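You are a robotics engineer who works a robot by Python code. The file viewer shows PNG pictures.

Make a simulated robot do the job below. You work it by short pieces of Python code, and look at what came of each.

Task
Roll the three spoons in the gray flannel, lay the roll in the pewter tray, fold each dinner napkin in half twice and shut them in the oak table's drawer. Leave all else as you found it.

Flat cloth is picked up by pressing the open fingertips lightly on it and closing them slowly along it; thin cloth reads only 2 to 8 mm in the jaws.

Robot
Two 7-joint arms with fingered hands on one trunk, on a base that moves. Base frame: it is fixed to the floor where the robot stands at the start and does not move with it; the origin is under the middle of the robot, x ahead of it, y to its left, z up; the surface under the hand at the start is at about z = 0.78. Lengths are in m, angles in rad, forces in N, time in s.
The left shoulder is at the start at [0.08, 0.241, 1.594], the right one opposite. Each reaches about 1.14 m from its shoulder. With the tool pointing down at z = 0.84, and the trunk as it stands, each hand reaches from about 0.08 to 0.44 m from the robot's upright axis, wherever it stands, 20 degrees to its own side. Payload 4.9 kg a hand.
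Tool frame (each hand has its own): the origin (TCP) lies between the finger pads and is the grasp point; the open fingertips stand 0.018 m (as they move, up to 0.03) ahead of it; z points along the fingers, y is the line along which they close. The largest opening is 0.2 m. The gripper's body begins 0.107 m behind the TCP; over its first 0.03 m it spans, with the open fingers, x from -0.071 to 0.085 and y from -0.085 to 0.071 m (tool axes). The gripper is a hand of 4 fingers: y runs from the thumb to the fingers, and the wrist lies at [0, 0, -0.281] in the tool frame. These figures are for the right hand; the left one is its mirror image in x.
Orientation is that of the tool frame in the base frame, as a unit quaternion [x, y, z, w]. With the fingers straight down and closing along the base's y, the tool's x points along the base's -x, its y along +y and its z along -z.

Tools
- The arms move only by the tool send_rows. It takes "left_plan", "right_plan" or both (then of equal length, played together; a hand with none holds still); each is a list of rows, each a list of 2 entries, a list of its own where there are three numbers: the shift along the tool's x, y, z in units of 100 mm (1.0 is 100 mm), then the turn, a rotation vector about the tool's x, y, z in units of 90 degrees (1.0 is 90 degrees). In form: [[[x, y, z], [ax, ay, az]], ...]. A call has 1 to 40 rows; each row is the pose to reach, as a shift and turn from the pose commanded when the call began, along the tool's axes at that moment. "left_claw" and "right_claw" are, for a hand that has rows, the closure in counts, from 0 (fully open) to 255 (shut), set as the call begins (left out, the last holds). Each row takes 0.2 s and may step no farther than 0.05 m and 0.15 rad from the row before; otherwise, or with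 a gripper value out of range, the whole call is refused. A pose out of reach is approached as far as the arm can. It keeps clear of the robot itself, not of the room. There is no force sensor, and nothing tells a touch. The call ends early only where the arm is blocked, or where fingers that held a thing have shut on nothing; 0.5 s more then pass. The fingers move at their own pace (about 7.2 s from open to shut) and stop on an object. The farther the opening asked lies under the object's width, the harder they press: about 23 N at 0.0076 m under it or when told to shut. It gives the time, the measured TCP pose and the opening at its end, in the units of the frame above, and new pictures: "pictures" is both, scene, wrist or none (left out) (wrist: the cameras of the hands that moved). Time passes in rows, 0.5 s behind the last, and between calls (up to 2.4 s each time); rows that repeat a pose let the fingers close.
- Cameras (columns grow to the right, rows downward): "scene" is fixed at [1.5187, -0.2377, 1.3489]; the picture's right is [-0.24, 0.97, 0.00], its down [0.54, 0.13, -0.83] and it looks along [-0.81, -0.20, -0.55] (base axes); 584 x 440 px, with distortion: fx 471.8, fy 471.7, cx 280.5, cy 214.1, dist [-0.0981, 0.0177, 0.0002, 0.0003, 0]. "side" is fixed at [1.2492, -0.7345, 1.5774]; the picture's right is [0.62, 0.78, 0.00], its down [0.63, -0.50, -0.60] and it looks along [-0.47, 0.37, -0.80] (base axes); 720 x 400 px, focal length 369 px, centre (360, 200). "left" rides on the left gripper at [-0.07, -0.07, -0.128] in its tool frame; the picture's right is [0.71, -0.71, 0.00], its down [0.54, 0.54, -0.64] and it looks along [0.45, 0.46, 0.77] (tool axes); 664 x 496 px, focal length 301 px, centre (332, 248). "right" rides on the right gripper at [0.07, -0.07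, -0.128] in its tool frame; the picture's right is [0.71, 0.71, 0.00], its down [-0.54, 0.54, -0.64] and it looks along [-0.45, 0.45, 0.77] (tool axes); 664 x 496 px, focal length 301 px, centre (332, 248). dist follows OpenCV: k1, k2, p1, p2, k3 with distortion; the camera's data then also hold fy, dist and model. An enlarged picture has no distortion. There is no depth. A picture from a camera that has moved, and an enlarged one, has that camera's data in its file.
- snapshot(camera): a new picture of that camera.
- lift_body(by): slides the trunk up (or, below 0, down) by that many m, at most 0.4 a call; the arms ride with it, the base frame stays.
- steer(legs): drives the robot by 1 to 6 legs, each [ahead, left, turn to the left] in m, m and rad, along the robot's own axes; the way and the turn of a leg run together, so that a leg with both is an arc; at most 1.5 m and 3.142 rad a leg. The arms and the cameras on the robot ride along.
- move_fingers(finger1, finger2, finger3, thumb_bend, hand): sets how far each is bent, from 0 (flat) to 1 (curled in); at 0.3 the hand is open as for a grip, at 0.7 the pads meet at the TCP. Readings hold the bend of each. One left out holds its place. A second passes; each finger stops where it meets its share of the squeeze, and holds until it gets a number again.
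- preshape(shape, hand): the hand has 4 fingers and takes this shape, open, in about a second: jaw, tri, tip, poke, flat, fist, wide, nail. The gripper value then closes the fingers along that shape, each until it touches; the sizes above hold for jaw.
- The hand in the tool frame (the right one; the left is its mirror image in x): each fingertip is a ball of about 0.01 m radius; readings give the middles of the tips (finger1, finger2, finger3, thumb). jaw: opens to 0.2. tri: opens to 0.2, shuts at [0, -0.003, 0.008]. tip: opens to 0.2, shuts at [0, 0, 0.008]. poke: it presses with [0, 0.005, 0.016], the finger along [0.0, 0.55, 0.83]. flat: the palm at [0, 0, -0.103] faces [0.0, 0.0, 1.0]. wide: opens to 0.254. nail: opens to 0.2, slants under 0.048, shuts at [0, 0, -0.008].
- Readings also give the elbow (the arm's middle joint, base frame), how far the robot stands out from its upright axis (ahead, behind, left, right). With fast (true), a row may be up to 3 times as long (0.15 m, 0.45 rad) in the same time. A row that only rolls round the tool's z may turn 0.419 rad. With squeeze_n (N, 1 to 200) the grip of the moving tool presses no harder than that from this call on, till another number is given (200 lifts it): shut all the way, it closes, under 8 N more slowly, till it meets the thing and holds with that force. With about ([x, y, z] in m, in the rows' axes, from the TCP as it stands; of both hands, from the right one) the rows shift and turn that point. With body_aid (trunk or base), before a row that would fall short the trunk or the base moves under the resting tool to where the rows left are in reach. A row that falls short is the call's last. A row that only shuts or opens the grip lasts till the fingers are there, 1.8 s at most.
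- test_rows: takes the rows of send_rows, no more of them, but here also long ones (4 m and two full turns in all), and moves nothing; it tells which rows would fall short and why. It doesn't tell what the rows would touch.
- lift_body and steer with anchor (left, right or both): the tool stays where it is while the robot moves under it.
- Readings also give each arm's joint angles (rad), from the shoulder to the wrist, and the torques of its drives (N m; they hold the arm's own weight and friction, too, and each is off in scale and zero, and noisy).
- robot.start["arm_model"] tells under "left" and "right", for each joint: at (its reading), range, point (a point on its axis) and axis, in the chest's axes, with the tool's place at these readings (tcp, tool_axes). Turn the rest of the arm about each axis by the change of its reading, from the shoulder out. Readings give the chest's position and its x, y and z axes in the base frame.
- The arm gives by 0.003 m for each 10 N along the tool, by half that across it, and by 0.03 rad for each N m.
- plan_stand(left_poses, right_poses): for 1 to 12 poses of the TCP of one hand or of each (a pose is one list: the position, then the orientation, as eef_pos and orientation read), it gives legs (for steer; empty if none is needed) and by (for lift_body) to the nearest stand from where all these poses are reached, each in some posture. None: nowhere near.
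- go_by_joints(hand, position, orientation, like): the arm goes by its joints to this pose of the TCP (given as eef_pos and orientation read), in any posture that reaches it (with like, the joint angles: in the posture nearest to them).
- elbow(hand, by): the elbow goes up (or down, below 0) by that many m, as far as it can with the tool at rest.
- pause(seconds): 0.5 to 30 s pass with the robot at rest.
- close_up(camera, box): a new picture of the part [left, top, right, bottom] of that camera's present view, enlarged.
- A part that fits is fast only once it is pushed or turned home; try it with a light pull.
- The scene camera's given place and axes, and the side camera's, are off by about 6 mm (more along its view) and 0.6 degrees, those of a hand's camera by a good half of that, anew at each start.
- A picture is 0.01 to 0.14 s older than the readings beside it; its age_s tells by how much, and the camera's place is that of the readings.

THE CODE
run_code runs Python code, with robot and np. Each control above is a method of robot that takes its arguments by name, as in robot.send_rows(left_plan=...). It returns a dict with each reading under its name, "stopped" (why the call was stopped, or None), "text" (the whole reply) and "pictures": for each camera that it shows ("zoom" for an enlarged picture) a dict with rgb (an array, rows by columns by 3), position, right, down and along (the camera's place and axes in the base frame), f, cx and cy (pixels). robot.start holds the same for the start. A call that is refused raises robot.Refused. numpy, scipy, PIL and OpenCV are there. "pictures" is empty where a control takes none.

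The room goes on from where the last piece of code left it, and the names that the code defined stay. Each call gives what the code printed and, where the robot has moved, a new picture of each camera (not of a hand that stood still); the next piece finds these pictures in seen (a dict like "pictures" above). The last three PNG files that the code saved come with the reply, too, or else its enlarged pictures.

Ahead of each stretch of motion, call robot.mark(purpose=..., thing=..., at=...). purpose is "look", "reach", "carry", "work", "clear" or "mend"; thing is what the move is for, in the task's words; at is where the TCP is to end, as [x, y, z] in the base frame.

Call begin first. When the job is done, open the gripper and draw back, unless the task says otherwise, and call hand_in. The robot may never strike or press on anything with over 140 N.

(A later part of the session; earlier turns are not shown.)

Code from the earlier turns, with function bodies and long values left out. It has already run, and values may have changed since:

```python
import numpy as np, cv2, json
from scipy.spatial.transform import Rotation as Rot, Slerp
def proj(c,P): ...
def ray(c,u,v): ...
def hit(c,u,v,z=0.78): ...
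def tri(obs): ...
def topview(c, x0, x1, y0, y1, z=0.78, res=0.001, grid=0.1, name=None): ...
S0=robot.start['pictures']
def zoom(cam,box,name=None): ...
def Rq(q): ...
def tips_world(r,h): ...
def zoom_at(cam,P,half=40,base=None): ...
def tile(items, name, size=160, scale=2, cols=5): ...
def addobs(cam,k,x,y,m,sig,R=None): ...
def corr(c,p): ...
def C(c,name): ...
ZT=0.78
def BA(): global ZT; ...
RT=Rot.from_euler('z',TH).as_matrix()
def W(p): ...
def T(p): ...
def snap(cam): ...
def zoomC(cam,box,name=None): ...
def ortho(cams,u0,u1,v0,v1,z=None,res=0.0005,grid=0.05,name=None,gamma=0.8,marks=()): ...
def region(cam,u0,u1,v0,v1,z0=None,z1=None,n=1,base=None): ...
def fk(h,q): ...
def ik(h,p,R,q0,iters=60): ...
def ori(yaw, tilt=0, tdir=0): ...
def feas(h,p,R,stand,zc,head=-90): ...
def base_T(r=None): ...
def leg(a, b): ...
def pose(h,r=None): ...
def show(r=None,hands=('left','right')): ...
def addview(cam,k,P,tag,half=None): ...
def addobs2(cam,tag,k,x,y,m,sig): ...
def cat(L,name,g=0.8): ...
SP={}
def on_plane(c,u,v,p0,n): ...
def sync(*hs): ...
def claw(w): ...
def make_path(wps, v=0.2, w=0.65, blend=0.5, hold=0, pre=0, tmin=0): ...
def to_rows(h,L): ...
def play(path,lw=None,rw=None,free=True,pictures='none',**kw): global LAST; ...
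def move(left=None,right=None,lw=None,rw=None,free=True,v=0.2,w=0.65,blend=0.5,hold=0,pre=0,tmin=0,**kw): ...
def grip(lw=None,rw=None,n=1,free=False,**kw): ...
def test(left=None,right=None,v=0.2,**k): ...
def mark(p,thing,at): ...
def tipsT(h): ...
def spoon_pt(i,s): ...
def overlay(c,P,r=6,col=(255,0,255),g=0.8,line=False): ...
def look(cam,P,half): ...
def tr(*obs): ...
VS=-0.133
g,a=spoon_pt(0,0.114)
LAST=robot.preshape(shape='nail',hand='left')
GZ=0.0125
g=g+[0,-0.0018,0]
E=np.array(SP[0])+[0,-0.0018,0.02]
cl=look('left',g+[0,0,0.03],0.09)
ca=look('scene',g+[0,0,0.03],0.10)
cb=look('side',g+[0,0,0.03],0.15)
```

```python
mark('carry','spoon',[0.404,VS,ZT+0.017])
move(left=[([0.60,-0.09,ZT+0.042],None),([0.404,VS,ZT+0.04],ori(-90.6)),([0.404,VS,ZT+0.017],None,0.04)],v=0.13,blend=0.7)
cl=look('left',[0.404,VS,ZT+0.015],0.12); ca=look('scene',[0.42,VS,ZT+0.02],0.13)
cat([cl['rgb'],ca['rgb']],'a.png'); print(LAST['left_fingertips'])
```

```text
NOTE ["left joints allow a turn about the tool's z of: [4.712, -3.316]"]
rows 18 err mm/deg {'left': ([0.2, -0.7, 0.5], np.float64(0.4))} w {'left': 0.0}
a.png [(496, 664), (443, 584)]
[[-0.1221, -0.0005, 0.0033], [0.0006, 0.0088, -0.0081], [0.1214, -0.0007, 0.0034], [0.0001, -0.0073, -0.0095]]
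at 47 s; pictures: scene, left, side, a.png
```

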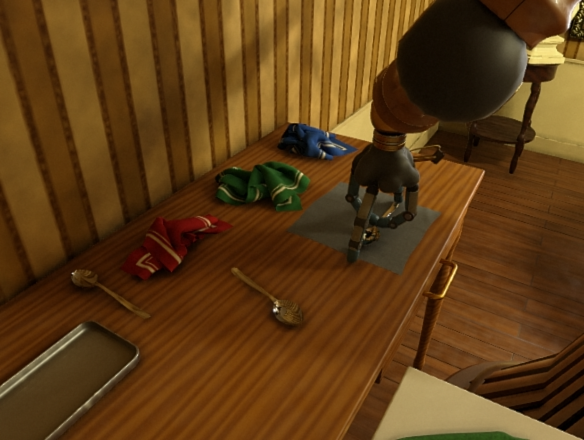

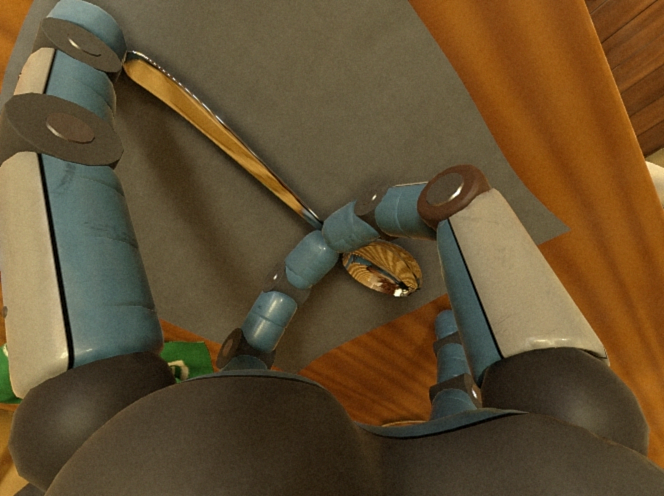

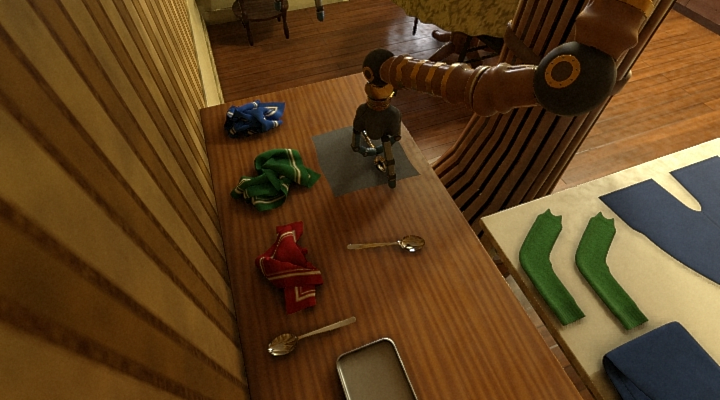

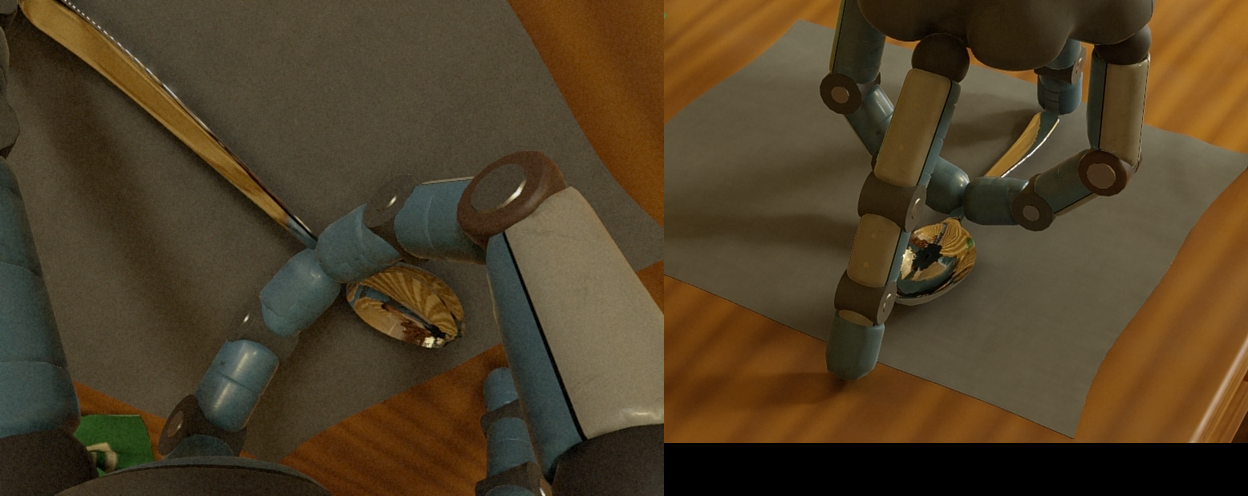

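```python
mark('clear','spoon',[0.404,VS,ZT+0.05])
grip(lw=0.018)
g,a=spoon_pt(1,0.114); print(g,a)
mark('reach','spoon',g+[0,0,0.0125])
move(left=[([0.404,VS,ZT+0.06],None,0.08),(g+[-0.02,0,0.06],ori(a-90)),(g+[0,0,0.034],None,0.08)])
cl=look('left',g+[0,0,0.022],0.06); ca=look('scene',g+[0,0,0.03],0.08)
E=[spoon_pt(1,s)[0]+[0,0,h] for s,h in ((0.077,0.011),(0.1,0.014),(0.114,0.016))]
cat([overlay(cl,E),overlay(ca,E)],'a.png',1)
ca=look('scene',[0.39,VS,ZT+0.01],0.10); cb=look('side',[0.39,VS,ZT+0.01],0.17); cat([ca['rgb'],cb['rgb']],'b.png')
```

```text
NOTE ["left joints allow a turn about the tool's z of: [4.712, -3.316]"]
rows 1 err mm/deg {'left': ([-0.1, 0.1, 0.0], np.float64(0.1))} w {'left': 0.0177}
[ 0.69634256 -0.2028296   0.77919145] 72.63185455049086
NOTE ["left joints allow a turn about the tool's z of: [5.236, -1.745]"]
rows 17 err mm/deg {'left': ([0.1, -0.7, 0.0], np.float64(0.3))} w {'left': 0.0177}
a.png [(496, 664), (443, 584)]
b.png [(443, 584), (400, 720)]
at 53 s; pictures: scene, left, side, a.png, b.png
```

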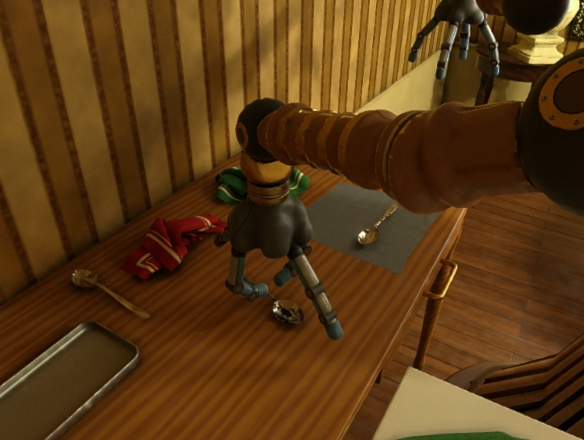

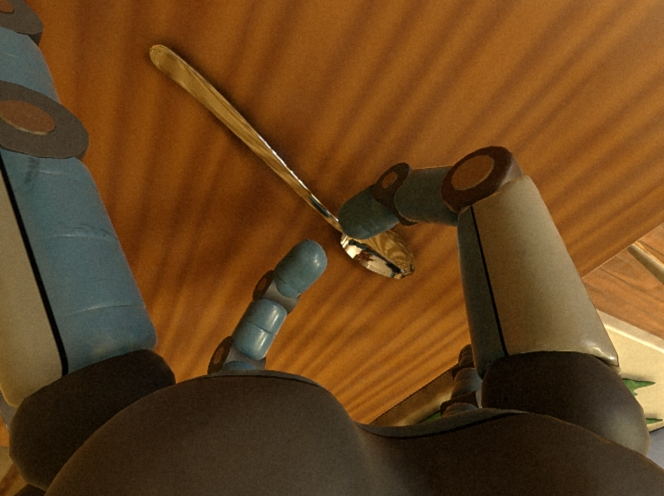

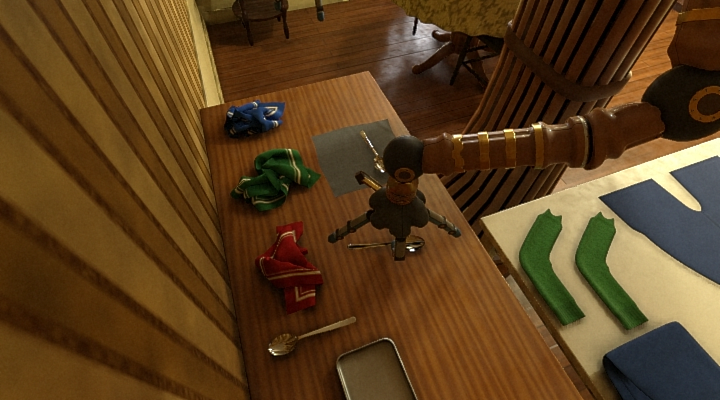

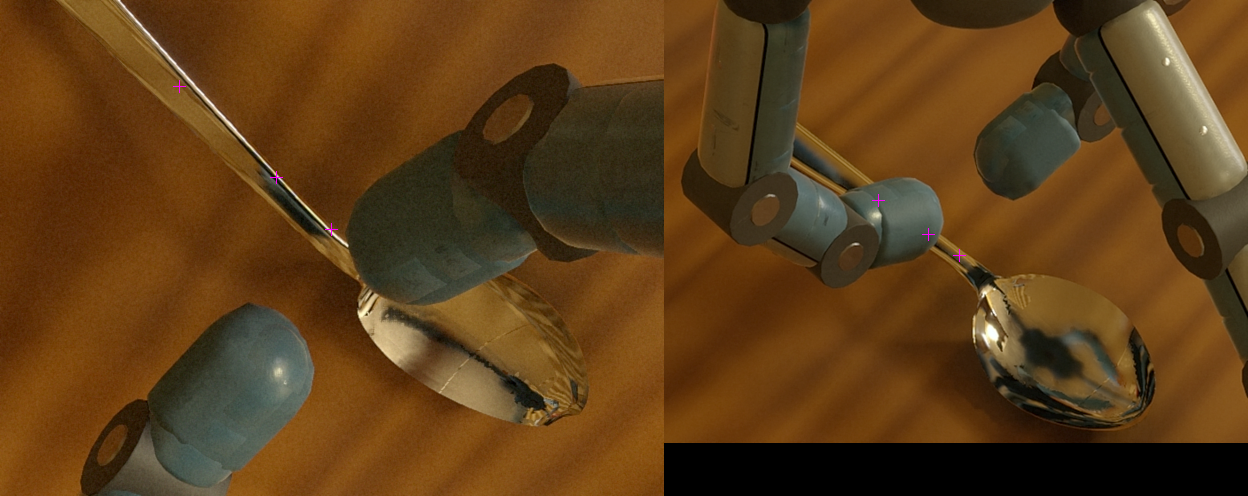

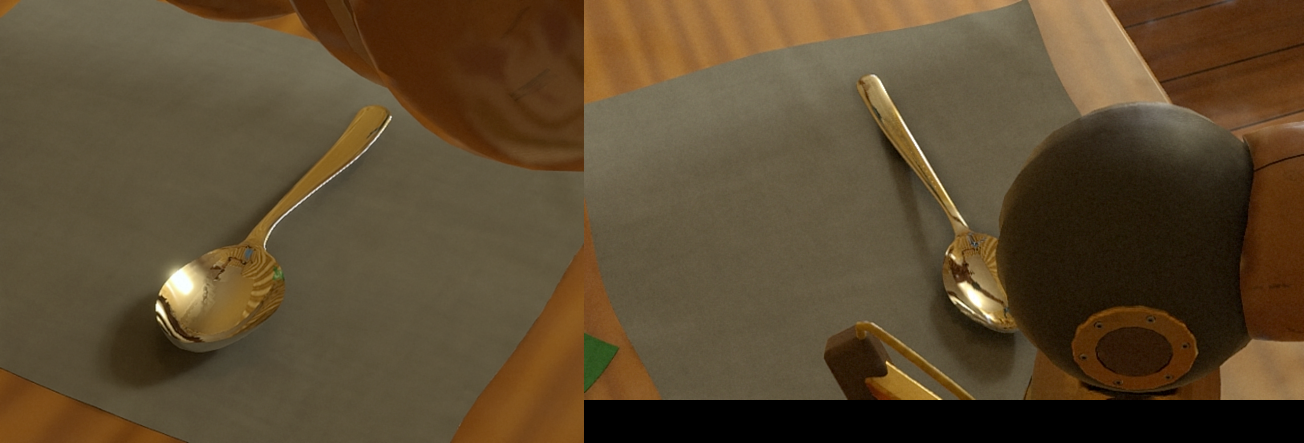

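```python
SP[0]=[tr((ca,378,108),(cb,282,75)),tr((ca,253,246),(cb,379,233)),tr((ca,178,347),(cb,428,330))]
g=g+0.001*ori(a-90)[:,1]; GZ=0.0128
move(left=[(g+[0,0,GZ],ori(a-90),0.05)])
grip(lw=0,squeeze_n=5)
t,b=spoon_pt(0,0.114); print(t,b)
mark('carry','spoon',t+[0,0,0.022])
move(left=[(g+[0,0,GZ+0.025],None,0.035),(g+[-0.06,0.015,0.06],ori(a-90-20)),(t+[0.02,0,0.06],ori(b-90)),(t+[0,0,0.04],None,0.05)],v=0.13,blend=0.7)
print(LAST['left_fingertips'])
cl=look('left',t+[0,0,0.03],0.13); ca=look('scene',t+[0.02,0,0.03],0.10); cb=look('side',t+[0,0,0.03],0.16)
cat([cl['rgb'],ca['rgb']],'a.png'); cat([cb['rgb']],'b.png')
```

```text
[ 0.2912 -0.1363  0.0045] err 0.7
[ 0.4173 -0.1351  0.0162] err 0.3
[ 0.4774 -0.1352  0.0119] err 0.8
NOTE ["left joints allow a turn about the tool's z of: [5.236, -1.745]"]
rows 5 err mm/deg {'left': ([-0.3, -0.2, 0.2], np.float64(0.3))} w {'left': 0.0177}
NOTE ["left joints allow a turn about the tool's z of: [5.236, -1.745]"]
rows 1 err mm/deg {'left': ([0.0, -0.1, 0.9], np.float64(0.1))} w {'left': 0.0019}
[ 0.40515362 -0.13561927  0.77919145] 0.35546538330611427
NOTE ["left joints allow a turn about the tool's z of: [4.712, -3.316]"]
rows 21 err mm/deg {'left': ([-0.2, -1.0, -0.2], np.float64(0.5))} w {'left': 0.0006}
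[[-0.1219, 0.0003, 0.0029], [0.0001, 0.0086, -0.0086], [0.1211, -0.0001, 0.0041], [0.0006, -0.0088, -0.0089]]
a.png [(496, 664), (443, 584)]
b.png [(400, 720)]
at 61 s; pictures: scene, left, side, a.png, b.png
```

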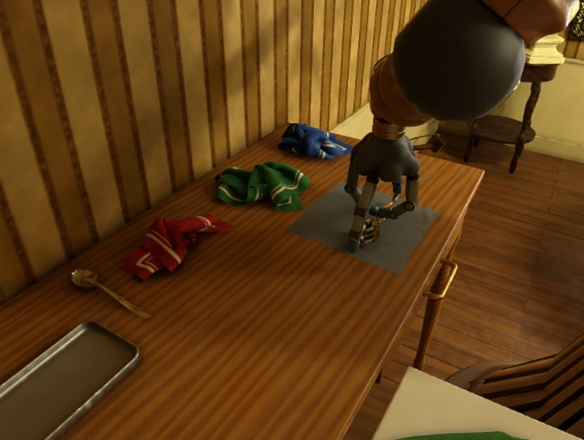

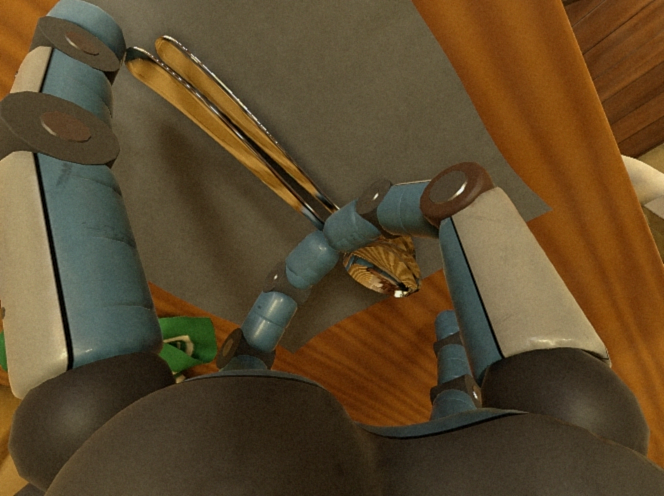

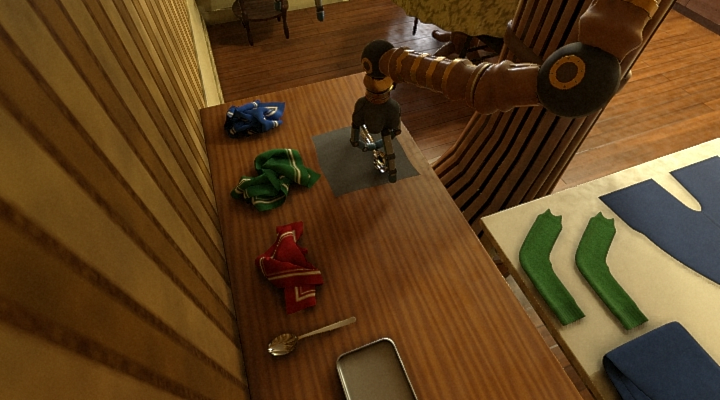

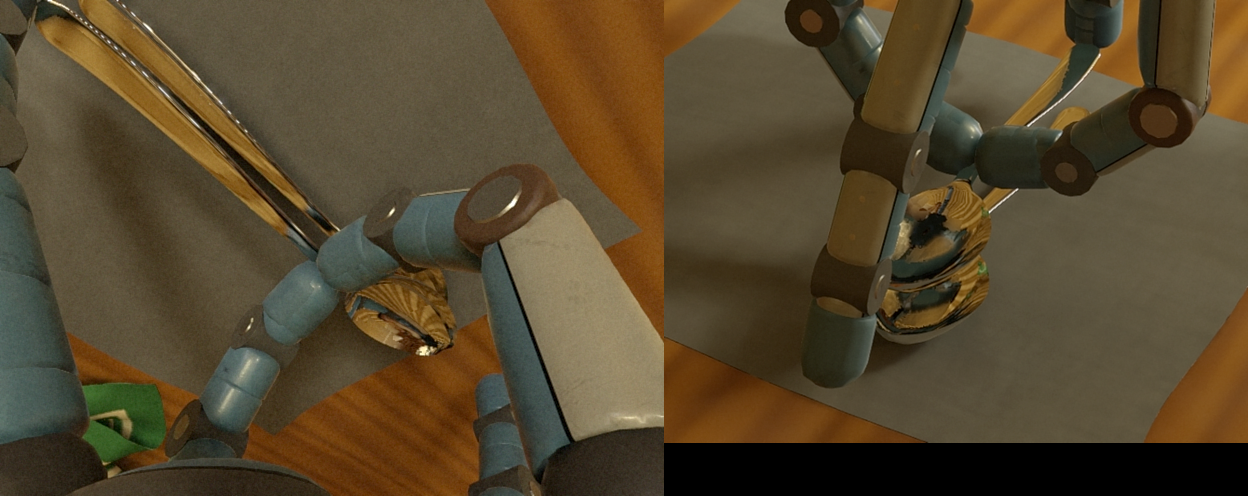

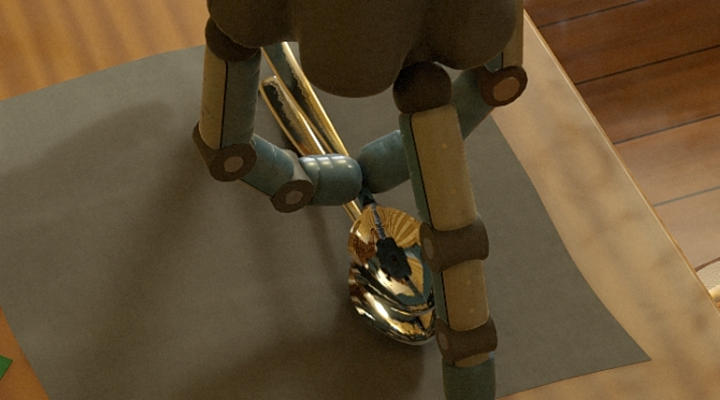

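```python
t2=np.array([0.4045,-0.1346,ZT])
move(left=[(t2+[0,0,0.0222],ori(-90.2),0.03)])
cl=look('left',t+[0,0,0.02],0.13); ca=look('scene',t+[0.02,0,0.02],0.08); cb=look('side',t+[0,0,0.02],0.14)
cat([cl['rgb'],ca['rgb']],'a.png'); cat([cb['rgb']],'b.png'); print(LAST['left_fingertips'])
```

```text
NOTE ["left joints allow a turn about the tool's z of: [4.712, -3.316]"]
rows 6 err mm/deg {'left': ([-0.6, -0.1, 0.3], np.float64(0.2))} w {'left': 0.0006}
a.png [(496, 664), (443, 584)]
b.png [(400, 720)]
[[-0.1219, 0.0003, 0.0029], [0.0001, 0.0086, -0.0086], [0.1211, -0.0001, 0.0041], [0.0006, -0.0088, -0.0089]]
at 62 s; pictures: scene, left, side, a.png, b.png
```

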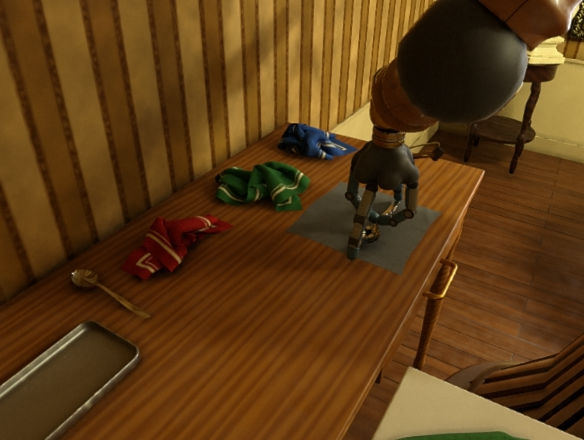

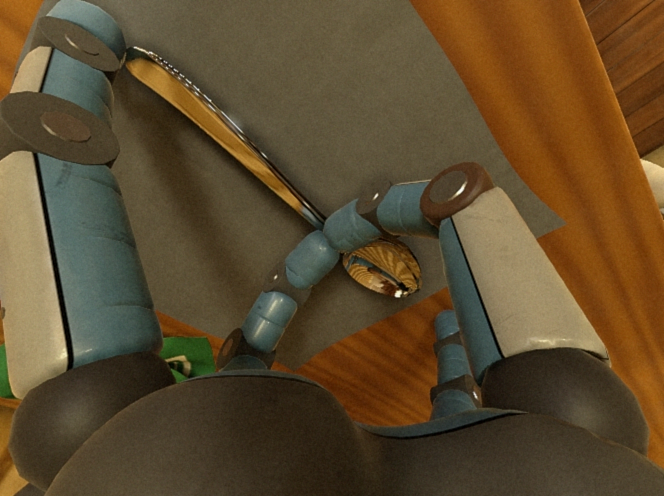

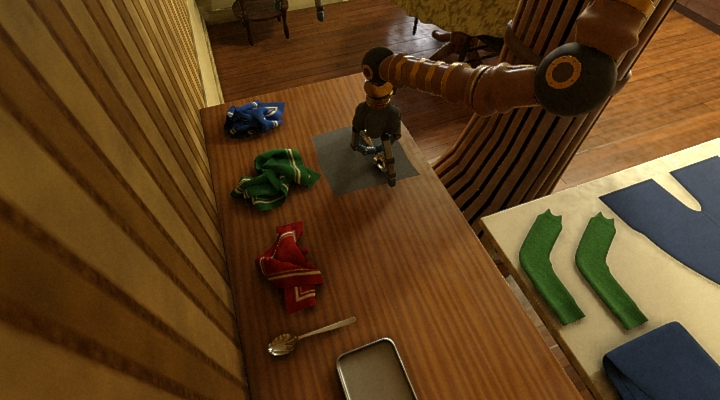

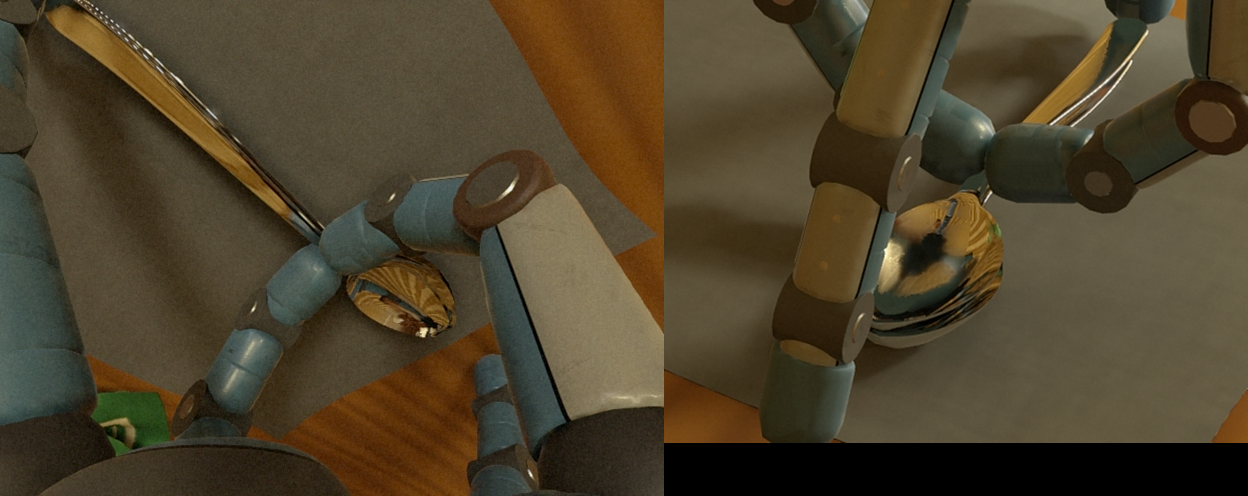

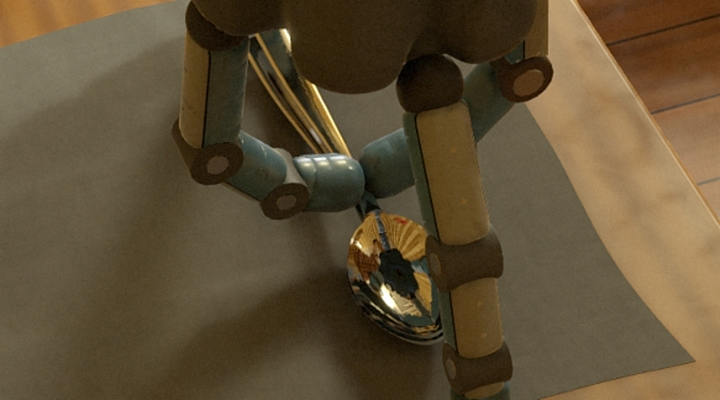

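```python
sc=C(S0['scene'],'scene'); sd=C(S0['side'],'side')
def wallimg(c,v,u0=0.45,u1=0.9,z0=0.82,z1=0.98,res=0.001):
    U,Zz=np.meshgrid(np.arange(u0,u1,res),np.arange(z1,z0,-res)); uv=proj(c,W(np.stack([U,np.full_like(U,v),Zz],-1))).astype(np.float32)
    return cv2.remap(c['rgb'],uv[...,0],uv[...,1],cv2.INTER_LINEAR)
best=[]
for v in np.arange(-0.66,-0.585,0.003):
    A=wallimg(sc,v,0.3,0.8).astype(float).mean(2); B=wallimg(sd,v,0.3,0.8).astype(float).mean(2)
    A=np.log(A+5); B=np.log(B+5); A-=cv2.GaussianBlur(A,(0,0),25); B-=cv2.GaussianBlur(B,(0,0),25)
    best.append((round(v,3),round((A*B).sum()/np.sqrt((A*A).sum()*(B*B).sum()),2)))
print(best)
```

```text
[(np.float64(-0.66), np.float64(0.14)), (np.float64(-0.657), np.float64(0.15)), (np.float64(-0.654), np.float64(0.04)), (np.float64(-0.651), np.float64(-0.07)), (np.float64(-0.648), np.float64(-0.11)), (np.float64(-0.645), np.float64(-0.09)), (np.float64(-0.642), np.float64(-0.04)), (np.float64(-0.639), np.float64(-0.04)), (np.float64(-0.636), np.float64(-0.05)), (np.float64(-0.633), np.float64(-0.04)), (np.float64(-0.63), np.float64(-0.06)), (np.float64(-0.627), np.float64(-0.09)), (np.float64(-0.624), np.float64(-0.1)), (np.float64(-0.621), np.float64(-0.13)), (np.float64(-0.618), np.float64(-0.17)), (np.float64(-0.615), np.float64(-0.2)), (np.float64(-0.612), np.float64(-0.23)), (np.float64(-0.609), np.float64(-0.16)), (np.float64(-0.606), np.float64(0.25)), (np.float64(-0.603), np.float64(0.86)), (np.float64(-0.6), np.float64(0.73)), (np.float64(-0.597), np.float64(0.1)), (np.float64(-0.594), np.float64(-0.12)), (np.float64(-0.591), np.float64(-0.14)), (np.float64(-0.588), np.float64(-0.05)), (np.float64(-0.585), np.float64(-0.11))]
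at 62 s; pictures: none, as the robot has not moved
```

```python
mark('clear','spoon',[0.404,VS,ZT+0.06])
grip(lw=0.02)
g,a=spoon_pt(2,0.083); print(g,a)
mark('reach','spoon',g+[0,0,0.008])
wp=[([0.4045,-0.1346,ZT+0.075],None,0.08),([0.62,-0.2,ZT+0.11],ori(-135)),([0.80,-0.30,ZT+0.10],ori(a-90))]
test(left=wp)
move(left=wp); show(hands=['left'])
ca=look('scene',[0.39,VS,ZT+0.01],0.10); cb=look('side',[0.39,VS,ZT+0.01],0.17); cat([ca['rgb'],cb['rgb']],'a.png')
```

```text
NOTE ["left joints allow a turn about the tool's z of: [4.712, -3.316]"]
rows 1 err mm/deg {'left': ([0.3, 0.5, -0.5], np.float64(0.0))} w {'left': 0.0192}
[ 0.83553878 -0.43442183  0.77919145] -88.44655806470799
TEST 18 every row is in reach
left fingertips at the last pose, as now bent (base frame): [[1.058, -0.382, 0.889], [0.998, -0.512, 0.888], [0.974, -0.656, 0.893], [1.034, -0.523, 0.889]]
NOTE ["left joints allow a turn about the tool's z of: [1.92, -4.538]"]
rows 18 err mm/deg {'left': ([-0.2, -1.3, 1.5], np.float64(0.3))} w {'left': 0.0192}
t 68.4 stopped None base [ 0.369  0.351 -1.587] chest z 1.5929
left [ 0.7998 -0.3013  0.8807] y [-1.   -0.03 -0.  ] z [ 0. -0. -1.] w 0.0192 nail q [ 0.96  1.25 -2.21  1.31  1.36 -0.89 -1.  ] elb [ 0.92 -0.    1.43]
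a.png [(443, 584), (400, 720)]
at 68 s; pictures: scene, left, side, a.png
```

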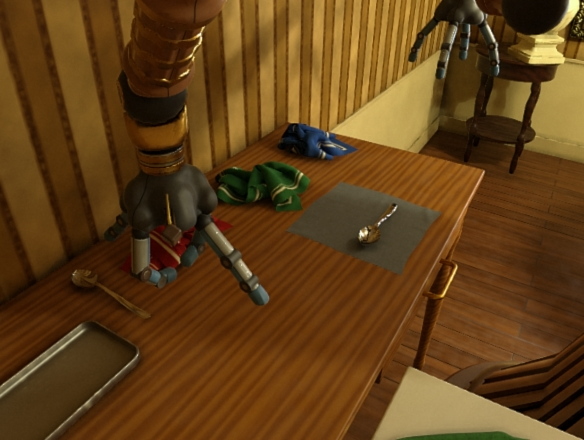

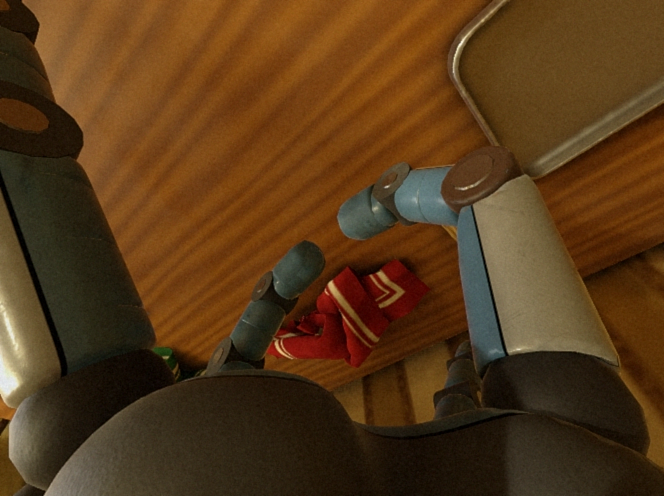

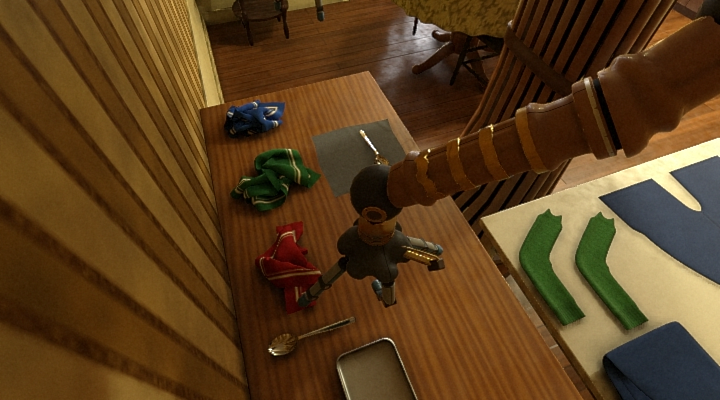

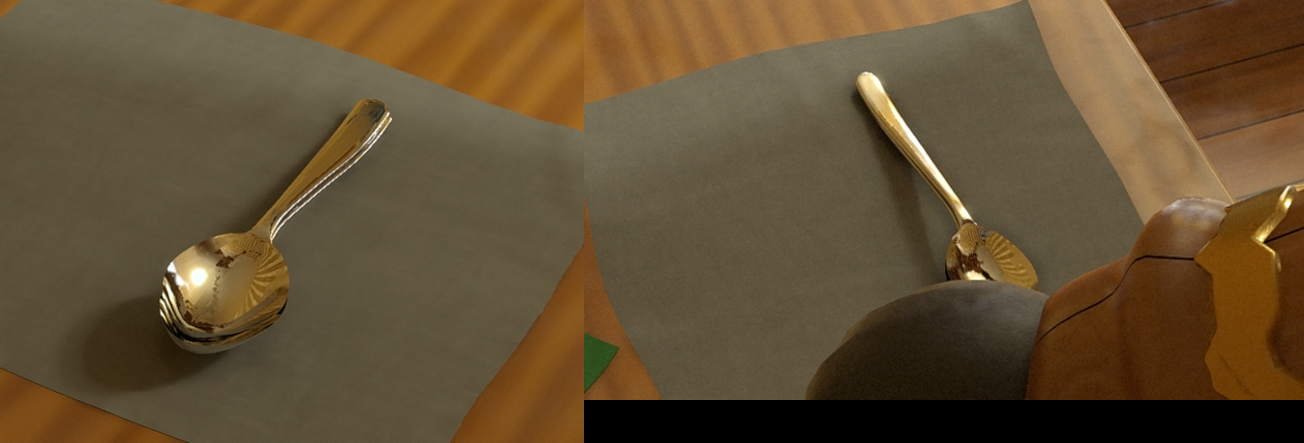

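```python
def chestT(r=None):
    r=r or LAST; return T(r['chest position']), RT.T@np.array(r['chest axes']).T
def ikT(h,p,R,q0,dz=0):
    pc,Rc=chestT(); pc=pc+[0,0,dz]; q,e,pts=ik(h,Rc.T@(np.array(p)-pc),Rc.T@R,q0,200); return q,e,Rc@pts[3]+pc
pr=np.array([0.12,-0.08,1.11]); Rr=ori(-45)
for j7 in (0.4,-0.4):
    q,e,el=ikT('right',pr,Rr,[1.2,1.0,-2.1,2.1,0.8,-1.4,j7]); print(np.round(q,2),e,np.round(el,2))
mark('reach','gray flannel',pr)
LAST=robot.go_by_joints(hand='right',position=W(pr).tolist(),orientation=Rot.from_matrix(RT@Rr).as_quat().tolist(),like=q.tolist()); sync(); show()
mark('reach','spoon',g+[0,0,0.008])
LAST=robot.lift_body(by=-0.17,anchor='left'); sync(); show()
```

```text
[ 1.24  1.16 -1.97  2.36  1.01 -1.6   0.39] 1.356461175537416e-05 [-0.25  0.11  1.4 ]
[ 1.34  0.94 -1.9   2.36  0.9  -1.81  0.24] 0.00045915909579959997 [-0.21  0.16  1.32]
t 79.7 stopped None base [ 0.369  0.351 -1.587] chest z 1.593
left [ 0.7984 -0.3013  0.8807] y [-1.   -0.02 -0.  ] z [ 0. -0. -1.] w 0.0192 nail q [ 0.96  1.25 -2.21  1.31  1.36 -0.89 -1.01] elb [ 0.92 -0.    1.43]
right [ 0.1202 -0.0796  1.11  ] y [ 0.71 -0.71  0.  ] z [ 0. -0. -1.] w 0.1999 jaw q [ 1.35  0.93 -1.9   2.37  0.9  -1.81  0.25] elb [-0.21  0.16  1.32]
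t 82.8 stopped None base [ 0.369  0.351 -1.587] chest z 1.4229
left [ 0.7989 -0.3011  0.8818] y [-1.   -0.02 -0.  ] z [ 0. -0. -1.] w 0.0192 nail q [ 1.06  1.52 -2.11  1.64  1.47 -1.03 -0.92] elb [0.97 0.01 1.38]
right [ 0.12   -0.0798  0.9406] y [ 0.71 -0.71  0.  ] z [ 0. -0. -1.] w 0.1999 jaw q [ 1.35  0.94 -1.9   2.37  0.9  -1.81  0.25] elb [-0.21  0.16  1.15]
at 83 s; pictures: scene, right, side
```

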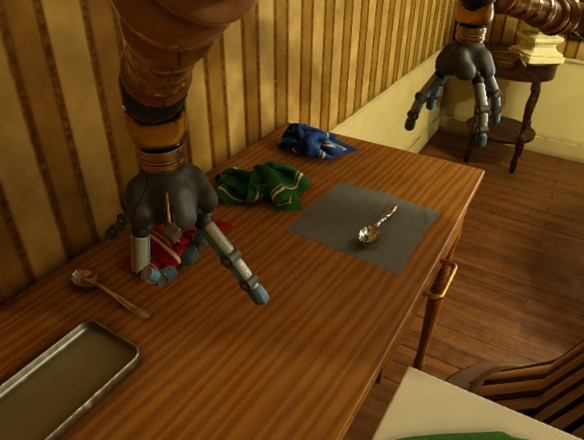

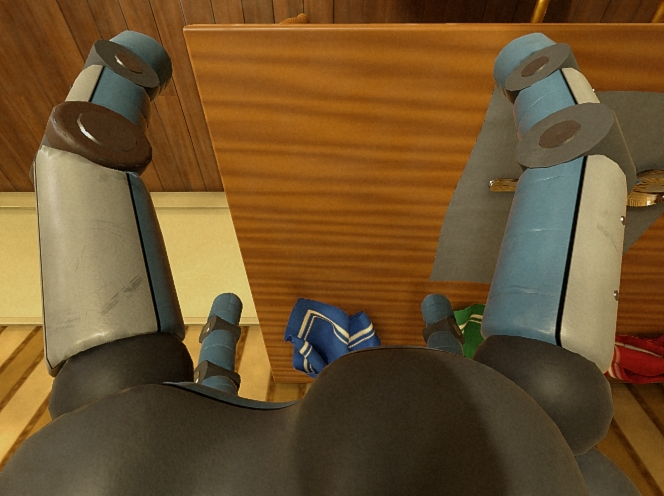

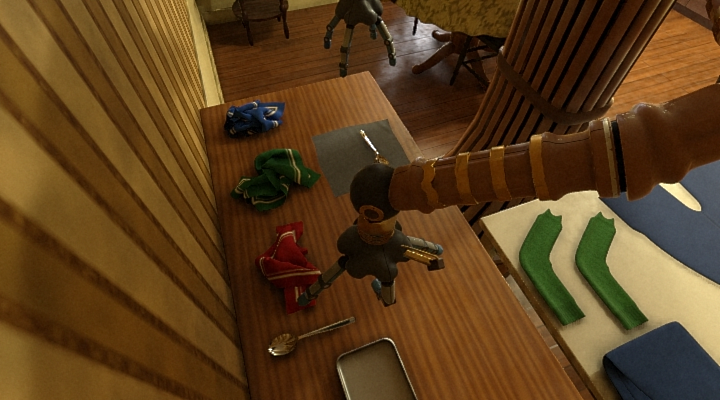

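```python
wp=[(g+[0,0.01,0.055],ori(a-90),0.12),(g+[0,0,0.032],None,0.04)]
test(left=wp+[(g+[0,0,0.008],None)])
move(left=wp); print(np.round(tipsT('left')-[0,0,ZT],4))
E=[spoon_pt(2,s)[0]+[0,0,h] for s,h in ((0.055,0.007),(0.083,0.0115),(0.114,0.016))]
cl=look('left',g+[0,0,0.02],0.07); ca=look('scene',g+[0,-0.05,0.02],0.16); cb=look('side',g+[0,-0.05,0.02],0.18)
cat([overlay(cl,E),overlay(ca,E)],'a.png',1); cat([overlay(cb,E)],'b.png',1)
```

```text
TEST 12 every row is in reach
left fingertips at the last pose, as now bent (base frame): [[1.051, -0.516, 0.799], [0.991, -0.65, 0.794], [0.968, -0.794, 0.797], [1.028, -0.661, 0.794]]
NOTE ["left joints allow a turn about the tool's z of: [1.571, -4.363]"]
rows 12 err mm/deg {'left': ([1.4, 0.5, -1.0], np.float64(0.2))} w {'left': 0.0192}
[[ 0.8315 -0.288   0.0439]
 [ 0.8181 -0.4346  0.0395]
 [ 0.8403 -0.5779  0.0422]
 [ 0.8559 -0.433   0.0387]]
a.png [(496, 664), (443, 584)]
b.png [(400, 720)]
at 86 s; pictures: scene, left, side, a.png, b.png
```

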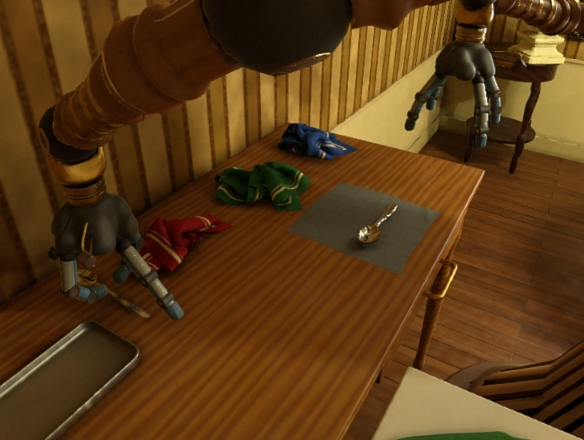

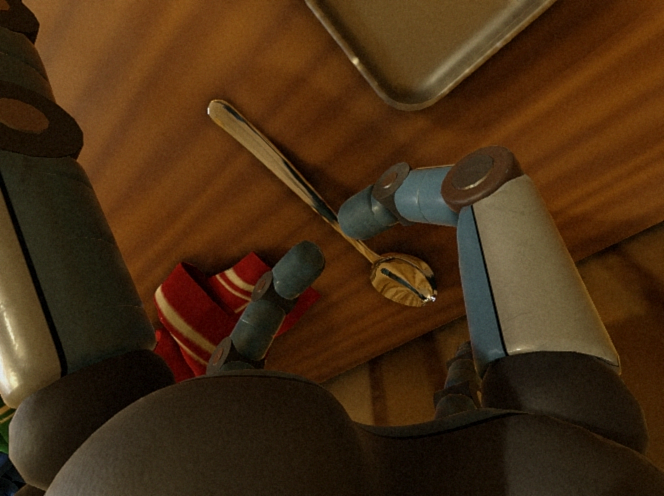

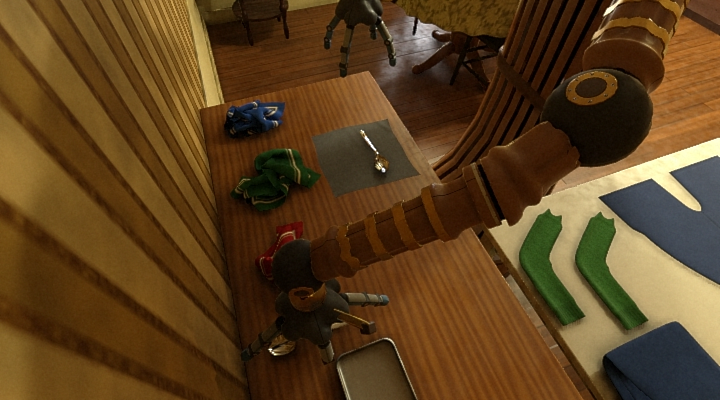

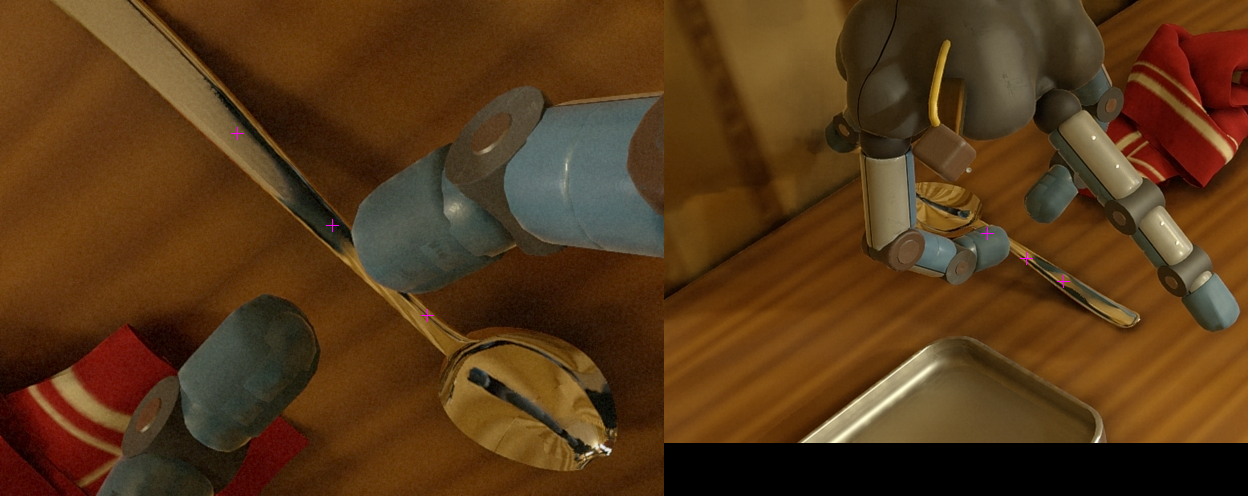

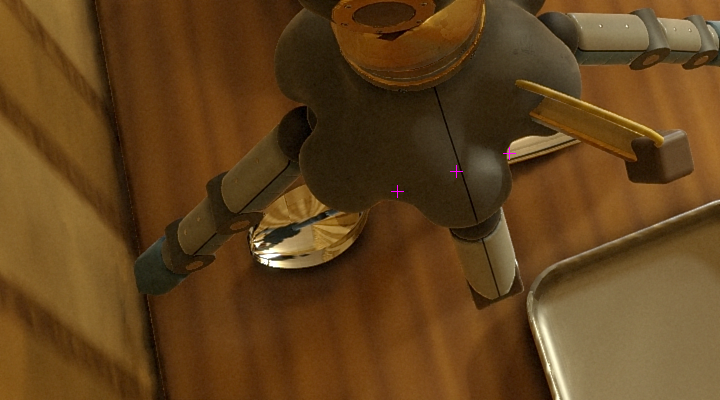

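```python
g,a=spoon_pt(2,0.087); GZ=0.0087
move(left=[(g+[-0.0005,0,GZ],ori(a-90),0.04)])
grip(lw=0,squeeze_n=7)
mark('carry','spoon',[0.378,-0.135,ZT+0.026])
move(left=[(g+[0,0,GZ+0.02],None,0.035),(g+[-0.003,0.045,GZ+0.024],None,0.05)]); print(LAST['left_fingertips'])
p=pose('left')[0]
cl=look('left',p,0.11); ca=look('scene',p+[0,-0.02,-0.01],0.13); cb=look('side',p+[0,-0.02,-0.01],0.16)
cat([cl['rgb'],ca['rgb']],'a.png'); cat([cb['rgb']],'b.png')
```

```text
NOTE ["left joints allow a turn about the tool's z of: [1.571, -4.363]"]
rows 6 err mm/deg {'left': ([-0.3, -0.2, 0.1], np.float64(0.2))} w {'left': 0.0192}
NOTE ["left joints allow a turn about the tool's z of: [1.571, -4.363]"]
rows 1 err mm/deg {'left': ([-0.1, 0.1, 1.1], np.float64(0.0))} w {'left': 0.0031}
NOTE ["left joints allow a turn about the tool's z of: [1.745, -4.189]"]
rows 10 err mm/deg {'left': ([0.3, 0.3, -0.1], np.float64(0.5))} w {'left': 0.0019}
[[-0.1271, -0.0001, 0.0009], [-0.0007, 0.0101, -0.0087], [0.1355, 0.0002, -0.0045], [0.0004, -0.0085, -0.0091]]
a.png [(496, 664), (443, 584)]
b.png [(400, 720)]
at 92 s; pictures: scene, left, side, a.png, b.png
```

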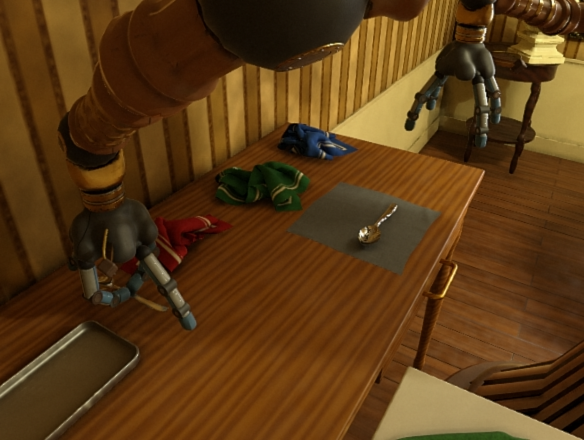

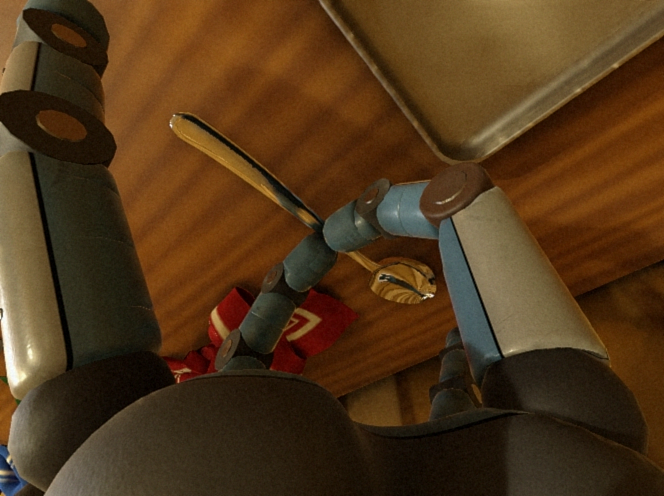

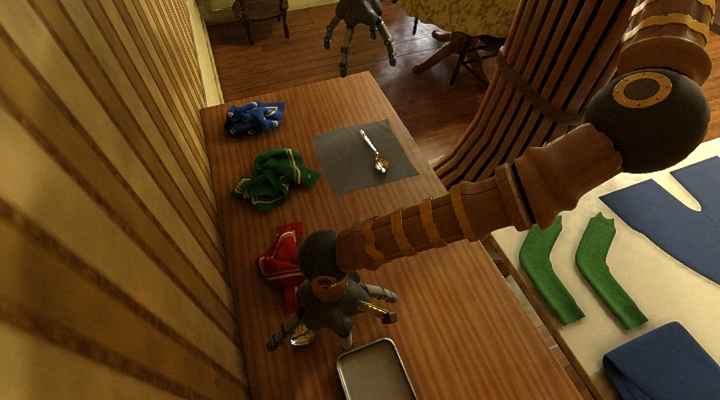

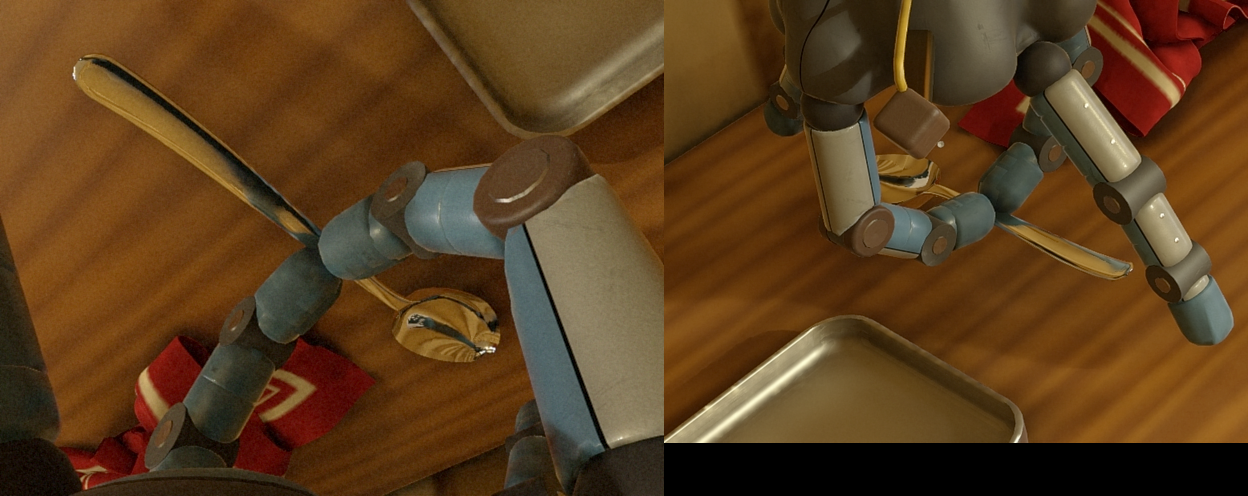

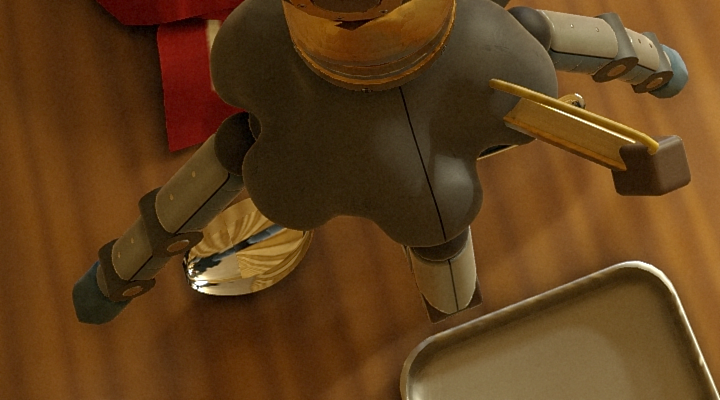

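```python
H3=[tr((cl,75,70),(ca,468,270)),tr((cl,405,307),(ca,271,187)),tr((cl,495,348),(cb,187,275))]
p,R=pose('left'); print(p-[0,0,ZT]); print([np.round(R.T@(x-p),4) for x in H3])
ca=look('scene',[0.39,VS,ZT+0.01],0.10); cb=look('side',[0.39,VS,ZT+0.01],0.15); cat([ca['rgb'],cb['rgb']],'a.png')
```

```text
[ 0.8283 -0.3075  0.04  ] err 0.3
[ 0.8345 -0.4282  0.0349] err 1.0
[ 0.8368 -0.4945  0.0143] err 1.7
[ 0.83298887 -0.39316819  0.03260855]
[array([-0.0858,  0.0022, -0.0068]), array([ 0.0351, -0.0004, -0.0026]), array([ 0.1015, -0.0008,  0.0176])]
a.png [(443, 584), (400, 720)]
at 92 s; pictures: a.png
```

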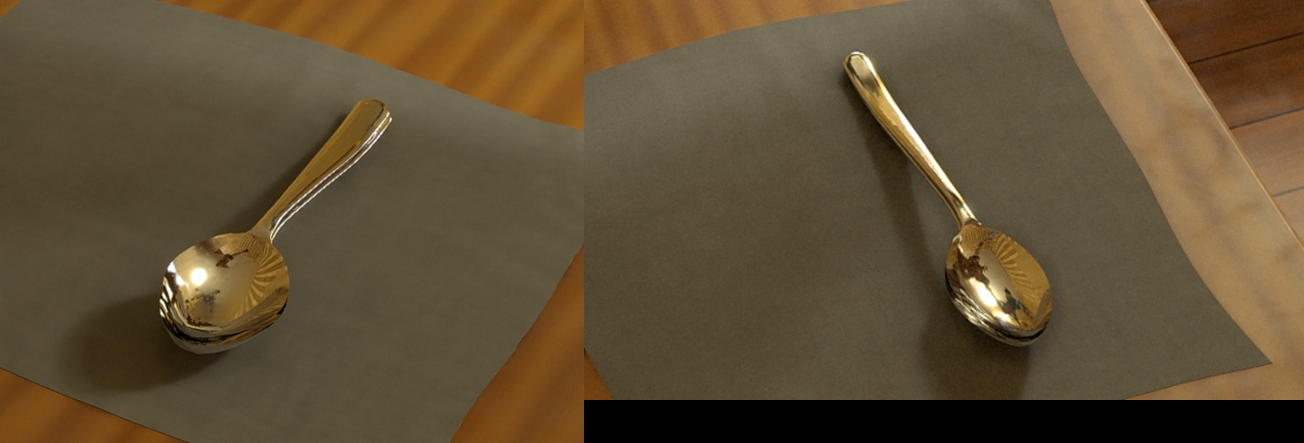

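```python
SP[0]=[tr((ca,376,101),(cb,269,53)),tr((ca,260,233),(cb,386,225)),tr((ca,178,334),(cb,446,336))]
t,b=spoon_pt(0,0.087); print(t,b)
t=t+[0,0.0008,0]
mark('carry','spoon',t+[0,0,0.023])
move(left=[(p+[-0.005,0.05,0.025],None,0.07),([0.72,-0.24,ZT+0.068],ori(-140)),(t+[0.03,0,0.066],ori(b-90+0.7)),(t+[0,0,0.058],None,0.06),(t+[0,0,0.044],None,0.04)],v=0.12,w=0.5,blend=0.7)
print(LAST['left_fingertips'])
cl=look('left',t+[0,0,0.03],0.13); ca=look('scene',t+[0.04,0,0.03],0.10); cb=look('side',t+[0,0,0.03],0.16)
cat([cl['rgb'],ca['rgb']],'a.png'); cat([cb['rgb'],look('right',t+[-0.03,0,0.02],0.1)['rgb']],'b.png')
```

```text
[ 0.2913 -0.1377  0.0069] err 0.3
[ 0.4177 -0.1334  0.0219] err 0.2
[ 0.4821 -0.1338  0.0209] err 1.0
[ 0.37825969 -0.1359119   0.77919145] 1.1513585349263282
NOTE ["left joints allow a turn about the tool's z of: [4.887, -2.269]"]
rows 33 err mm/deg {'left': ([0.2, 1.0, -2.9], np.float64(0.7))} w {'left': 0.0019}
[[-0.1271, -0.0001, 0.0009], [-0.0007, 0.0101, -0.0087], [0.1355, 0.0002, -0.0045], [0.0004, -0.0085, -0.0091]]
a.png [(496, 664), (443, 584)]
b.png [(400, 720), (496, 664)]
at 99 s; pictures: scene, left, side, a.png, b.png
```

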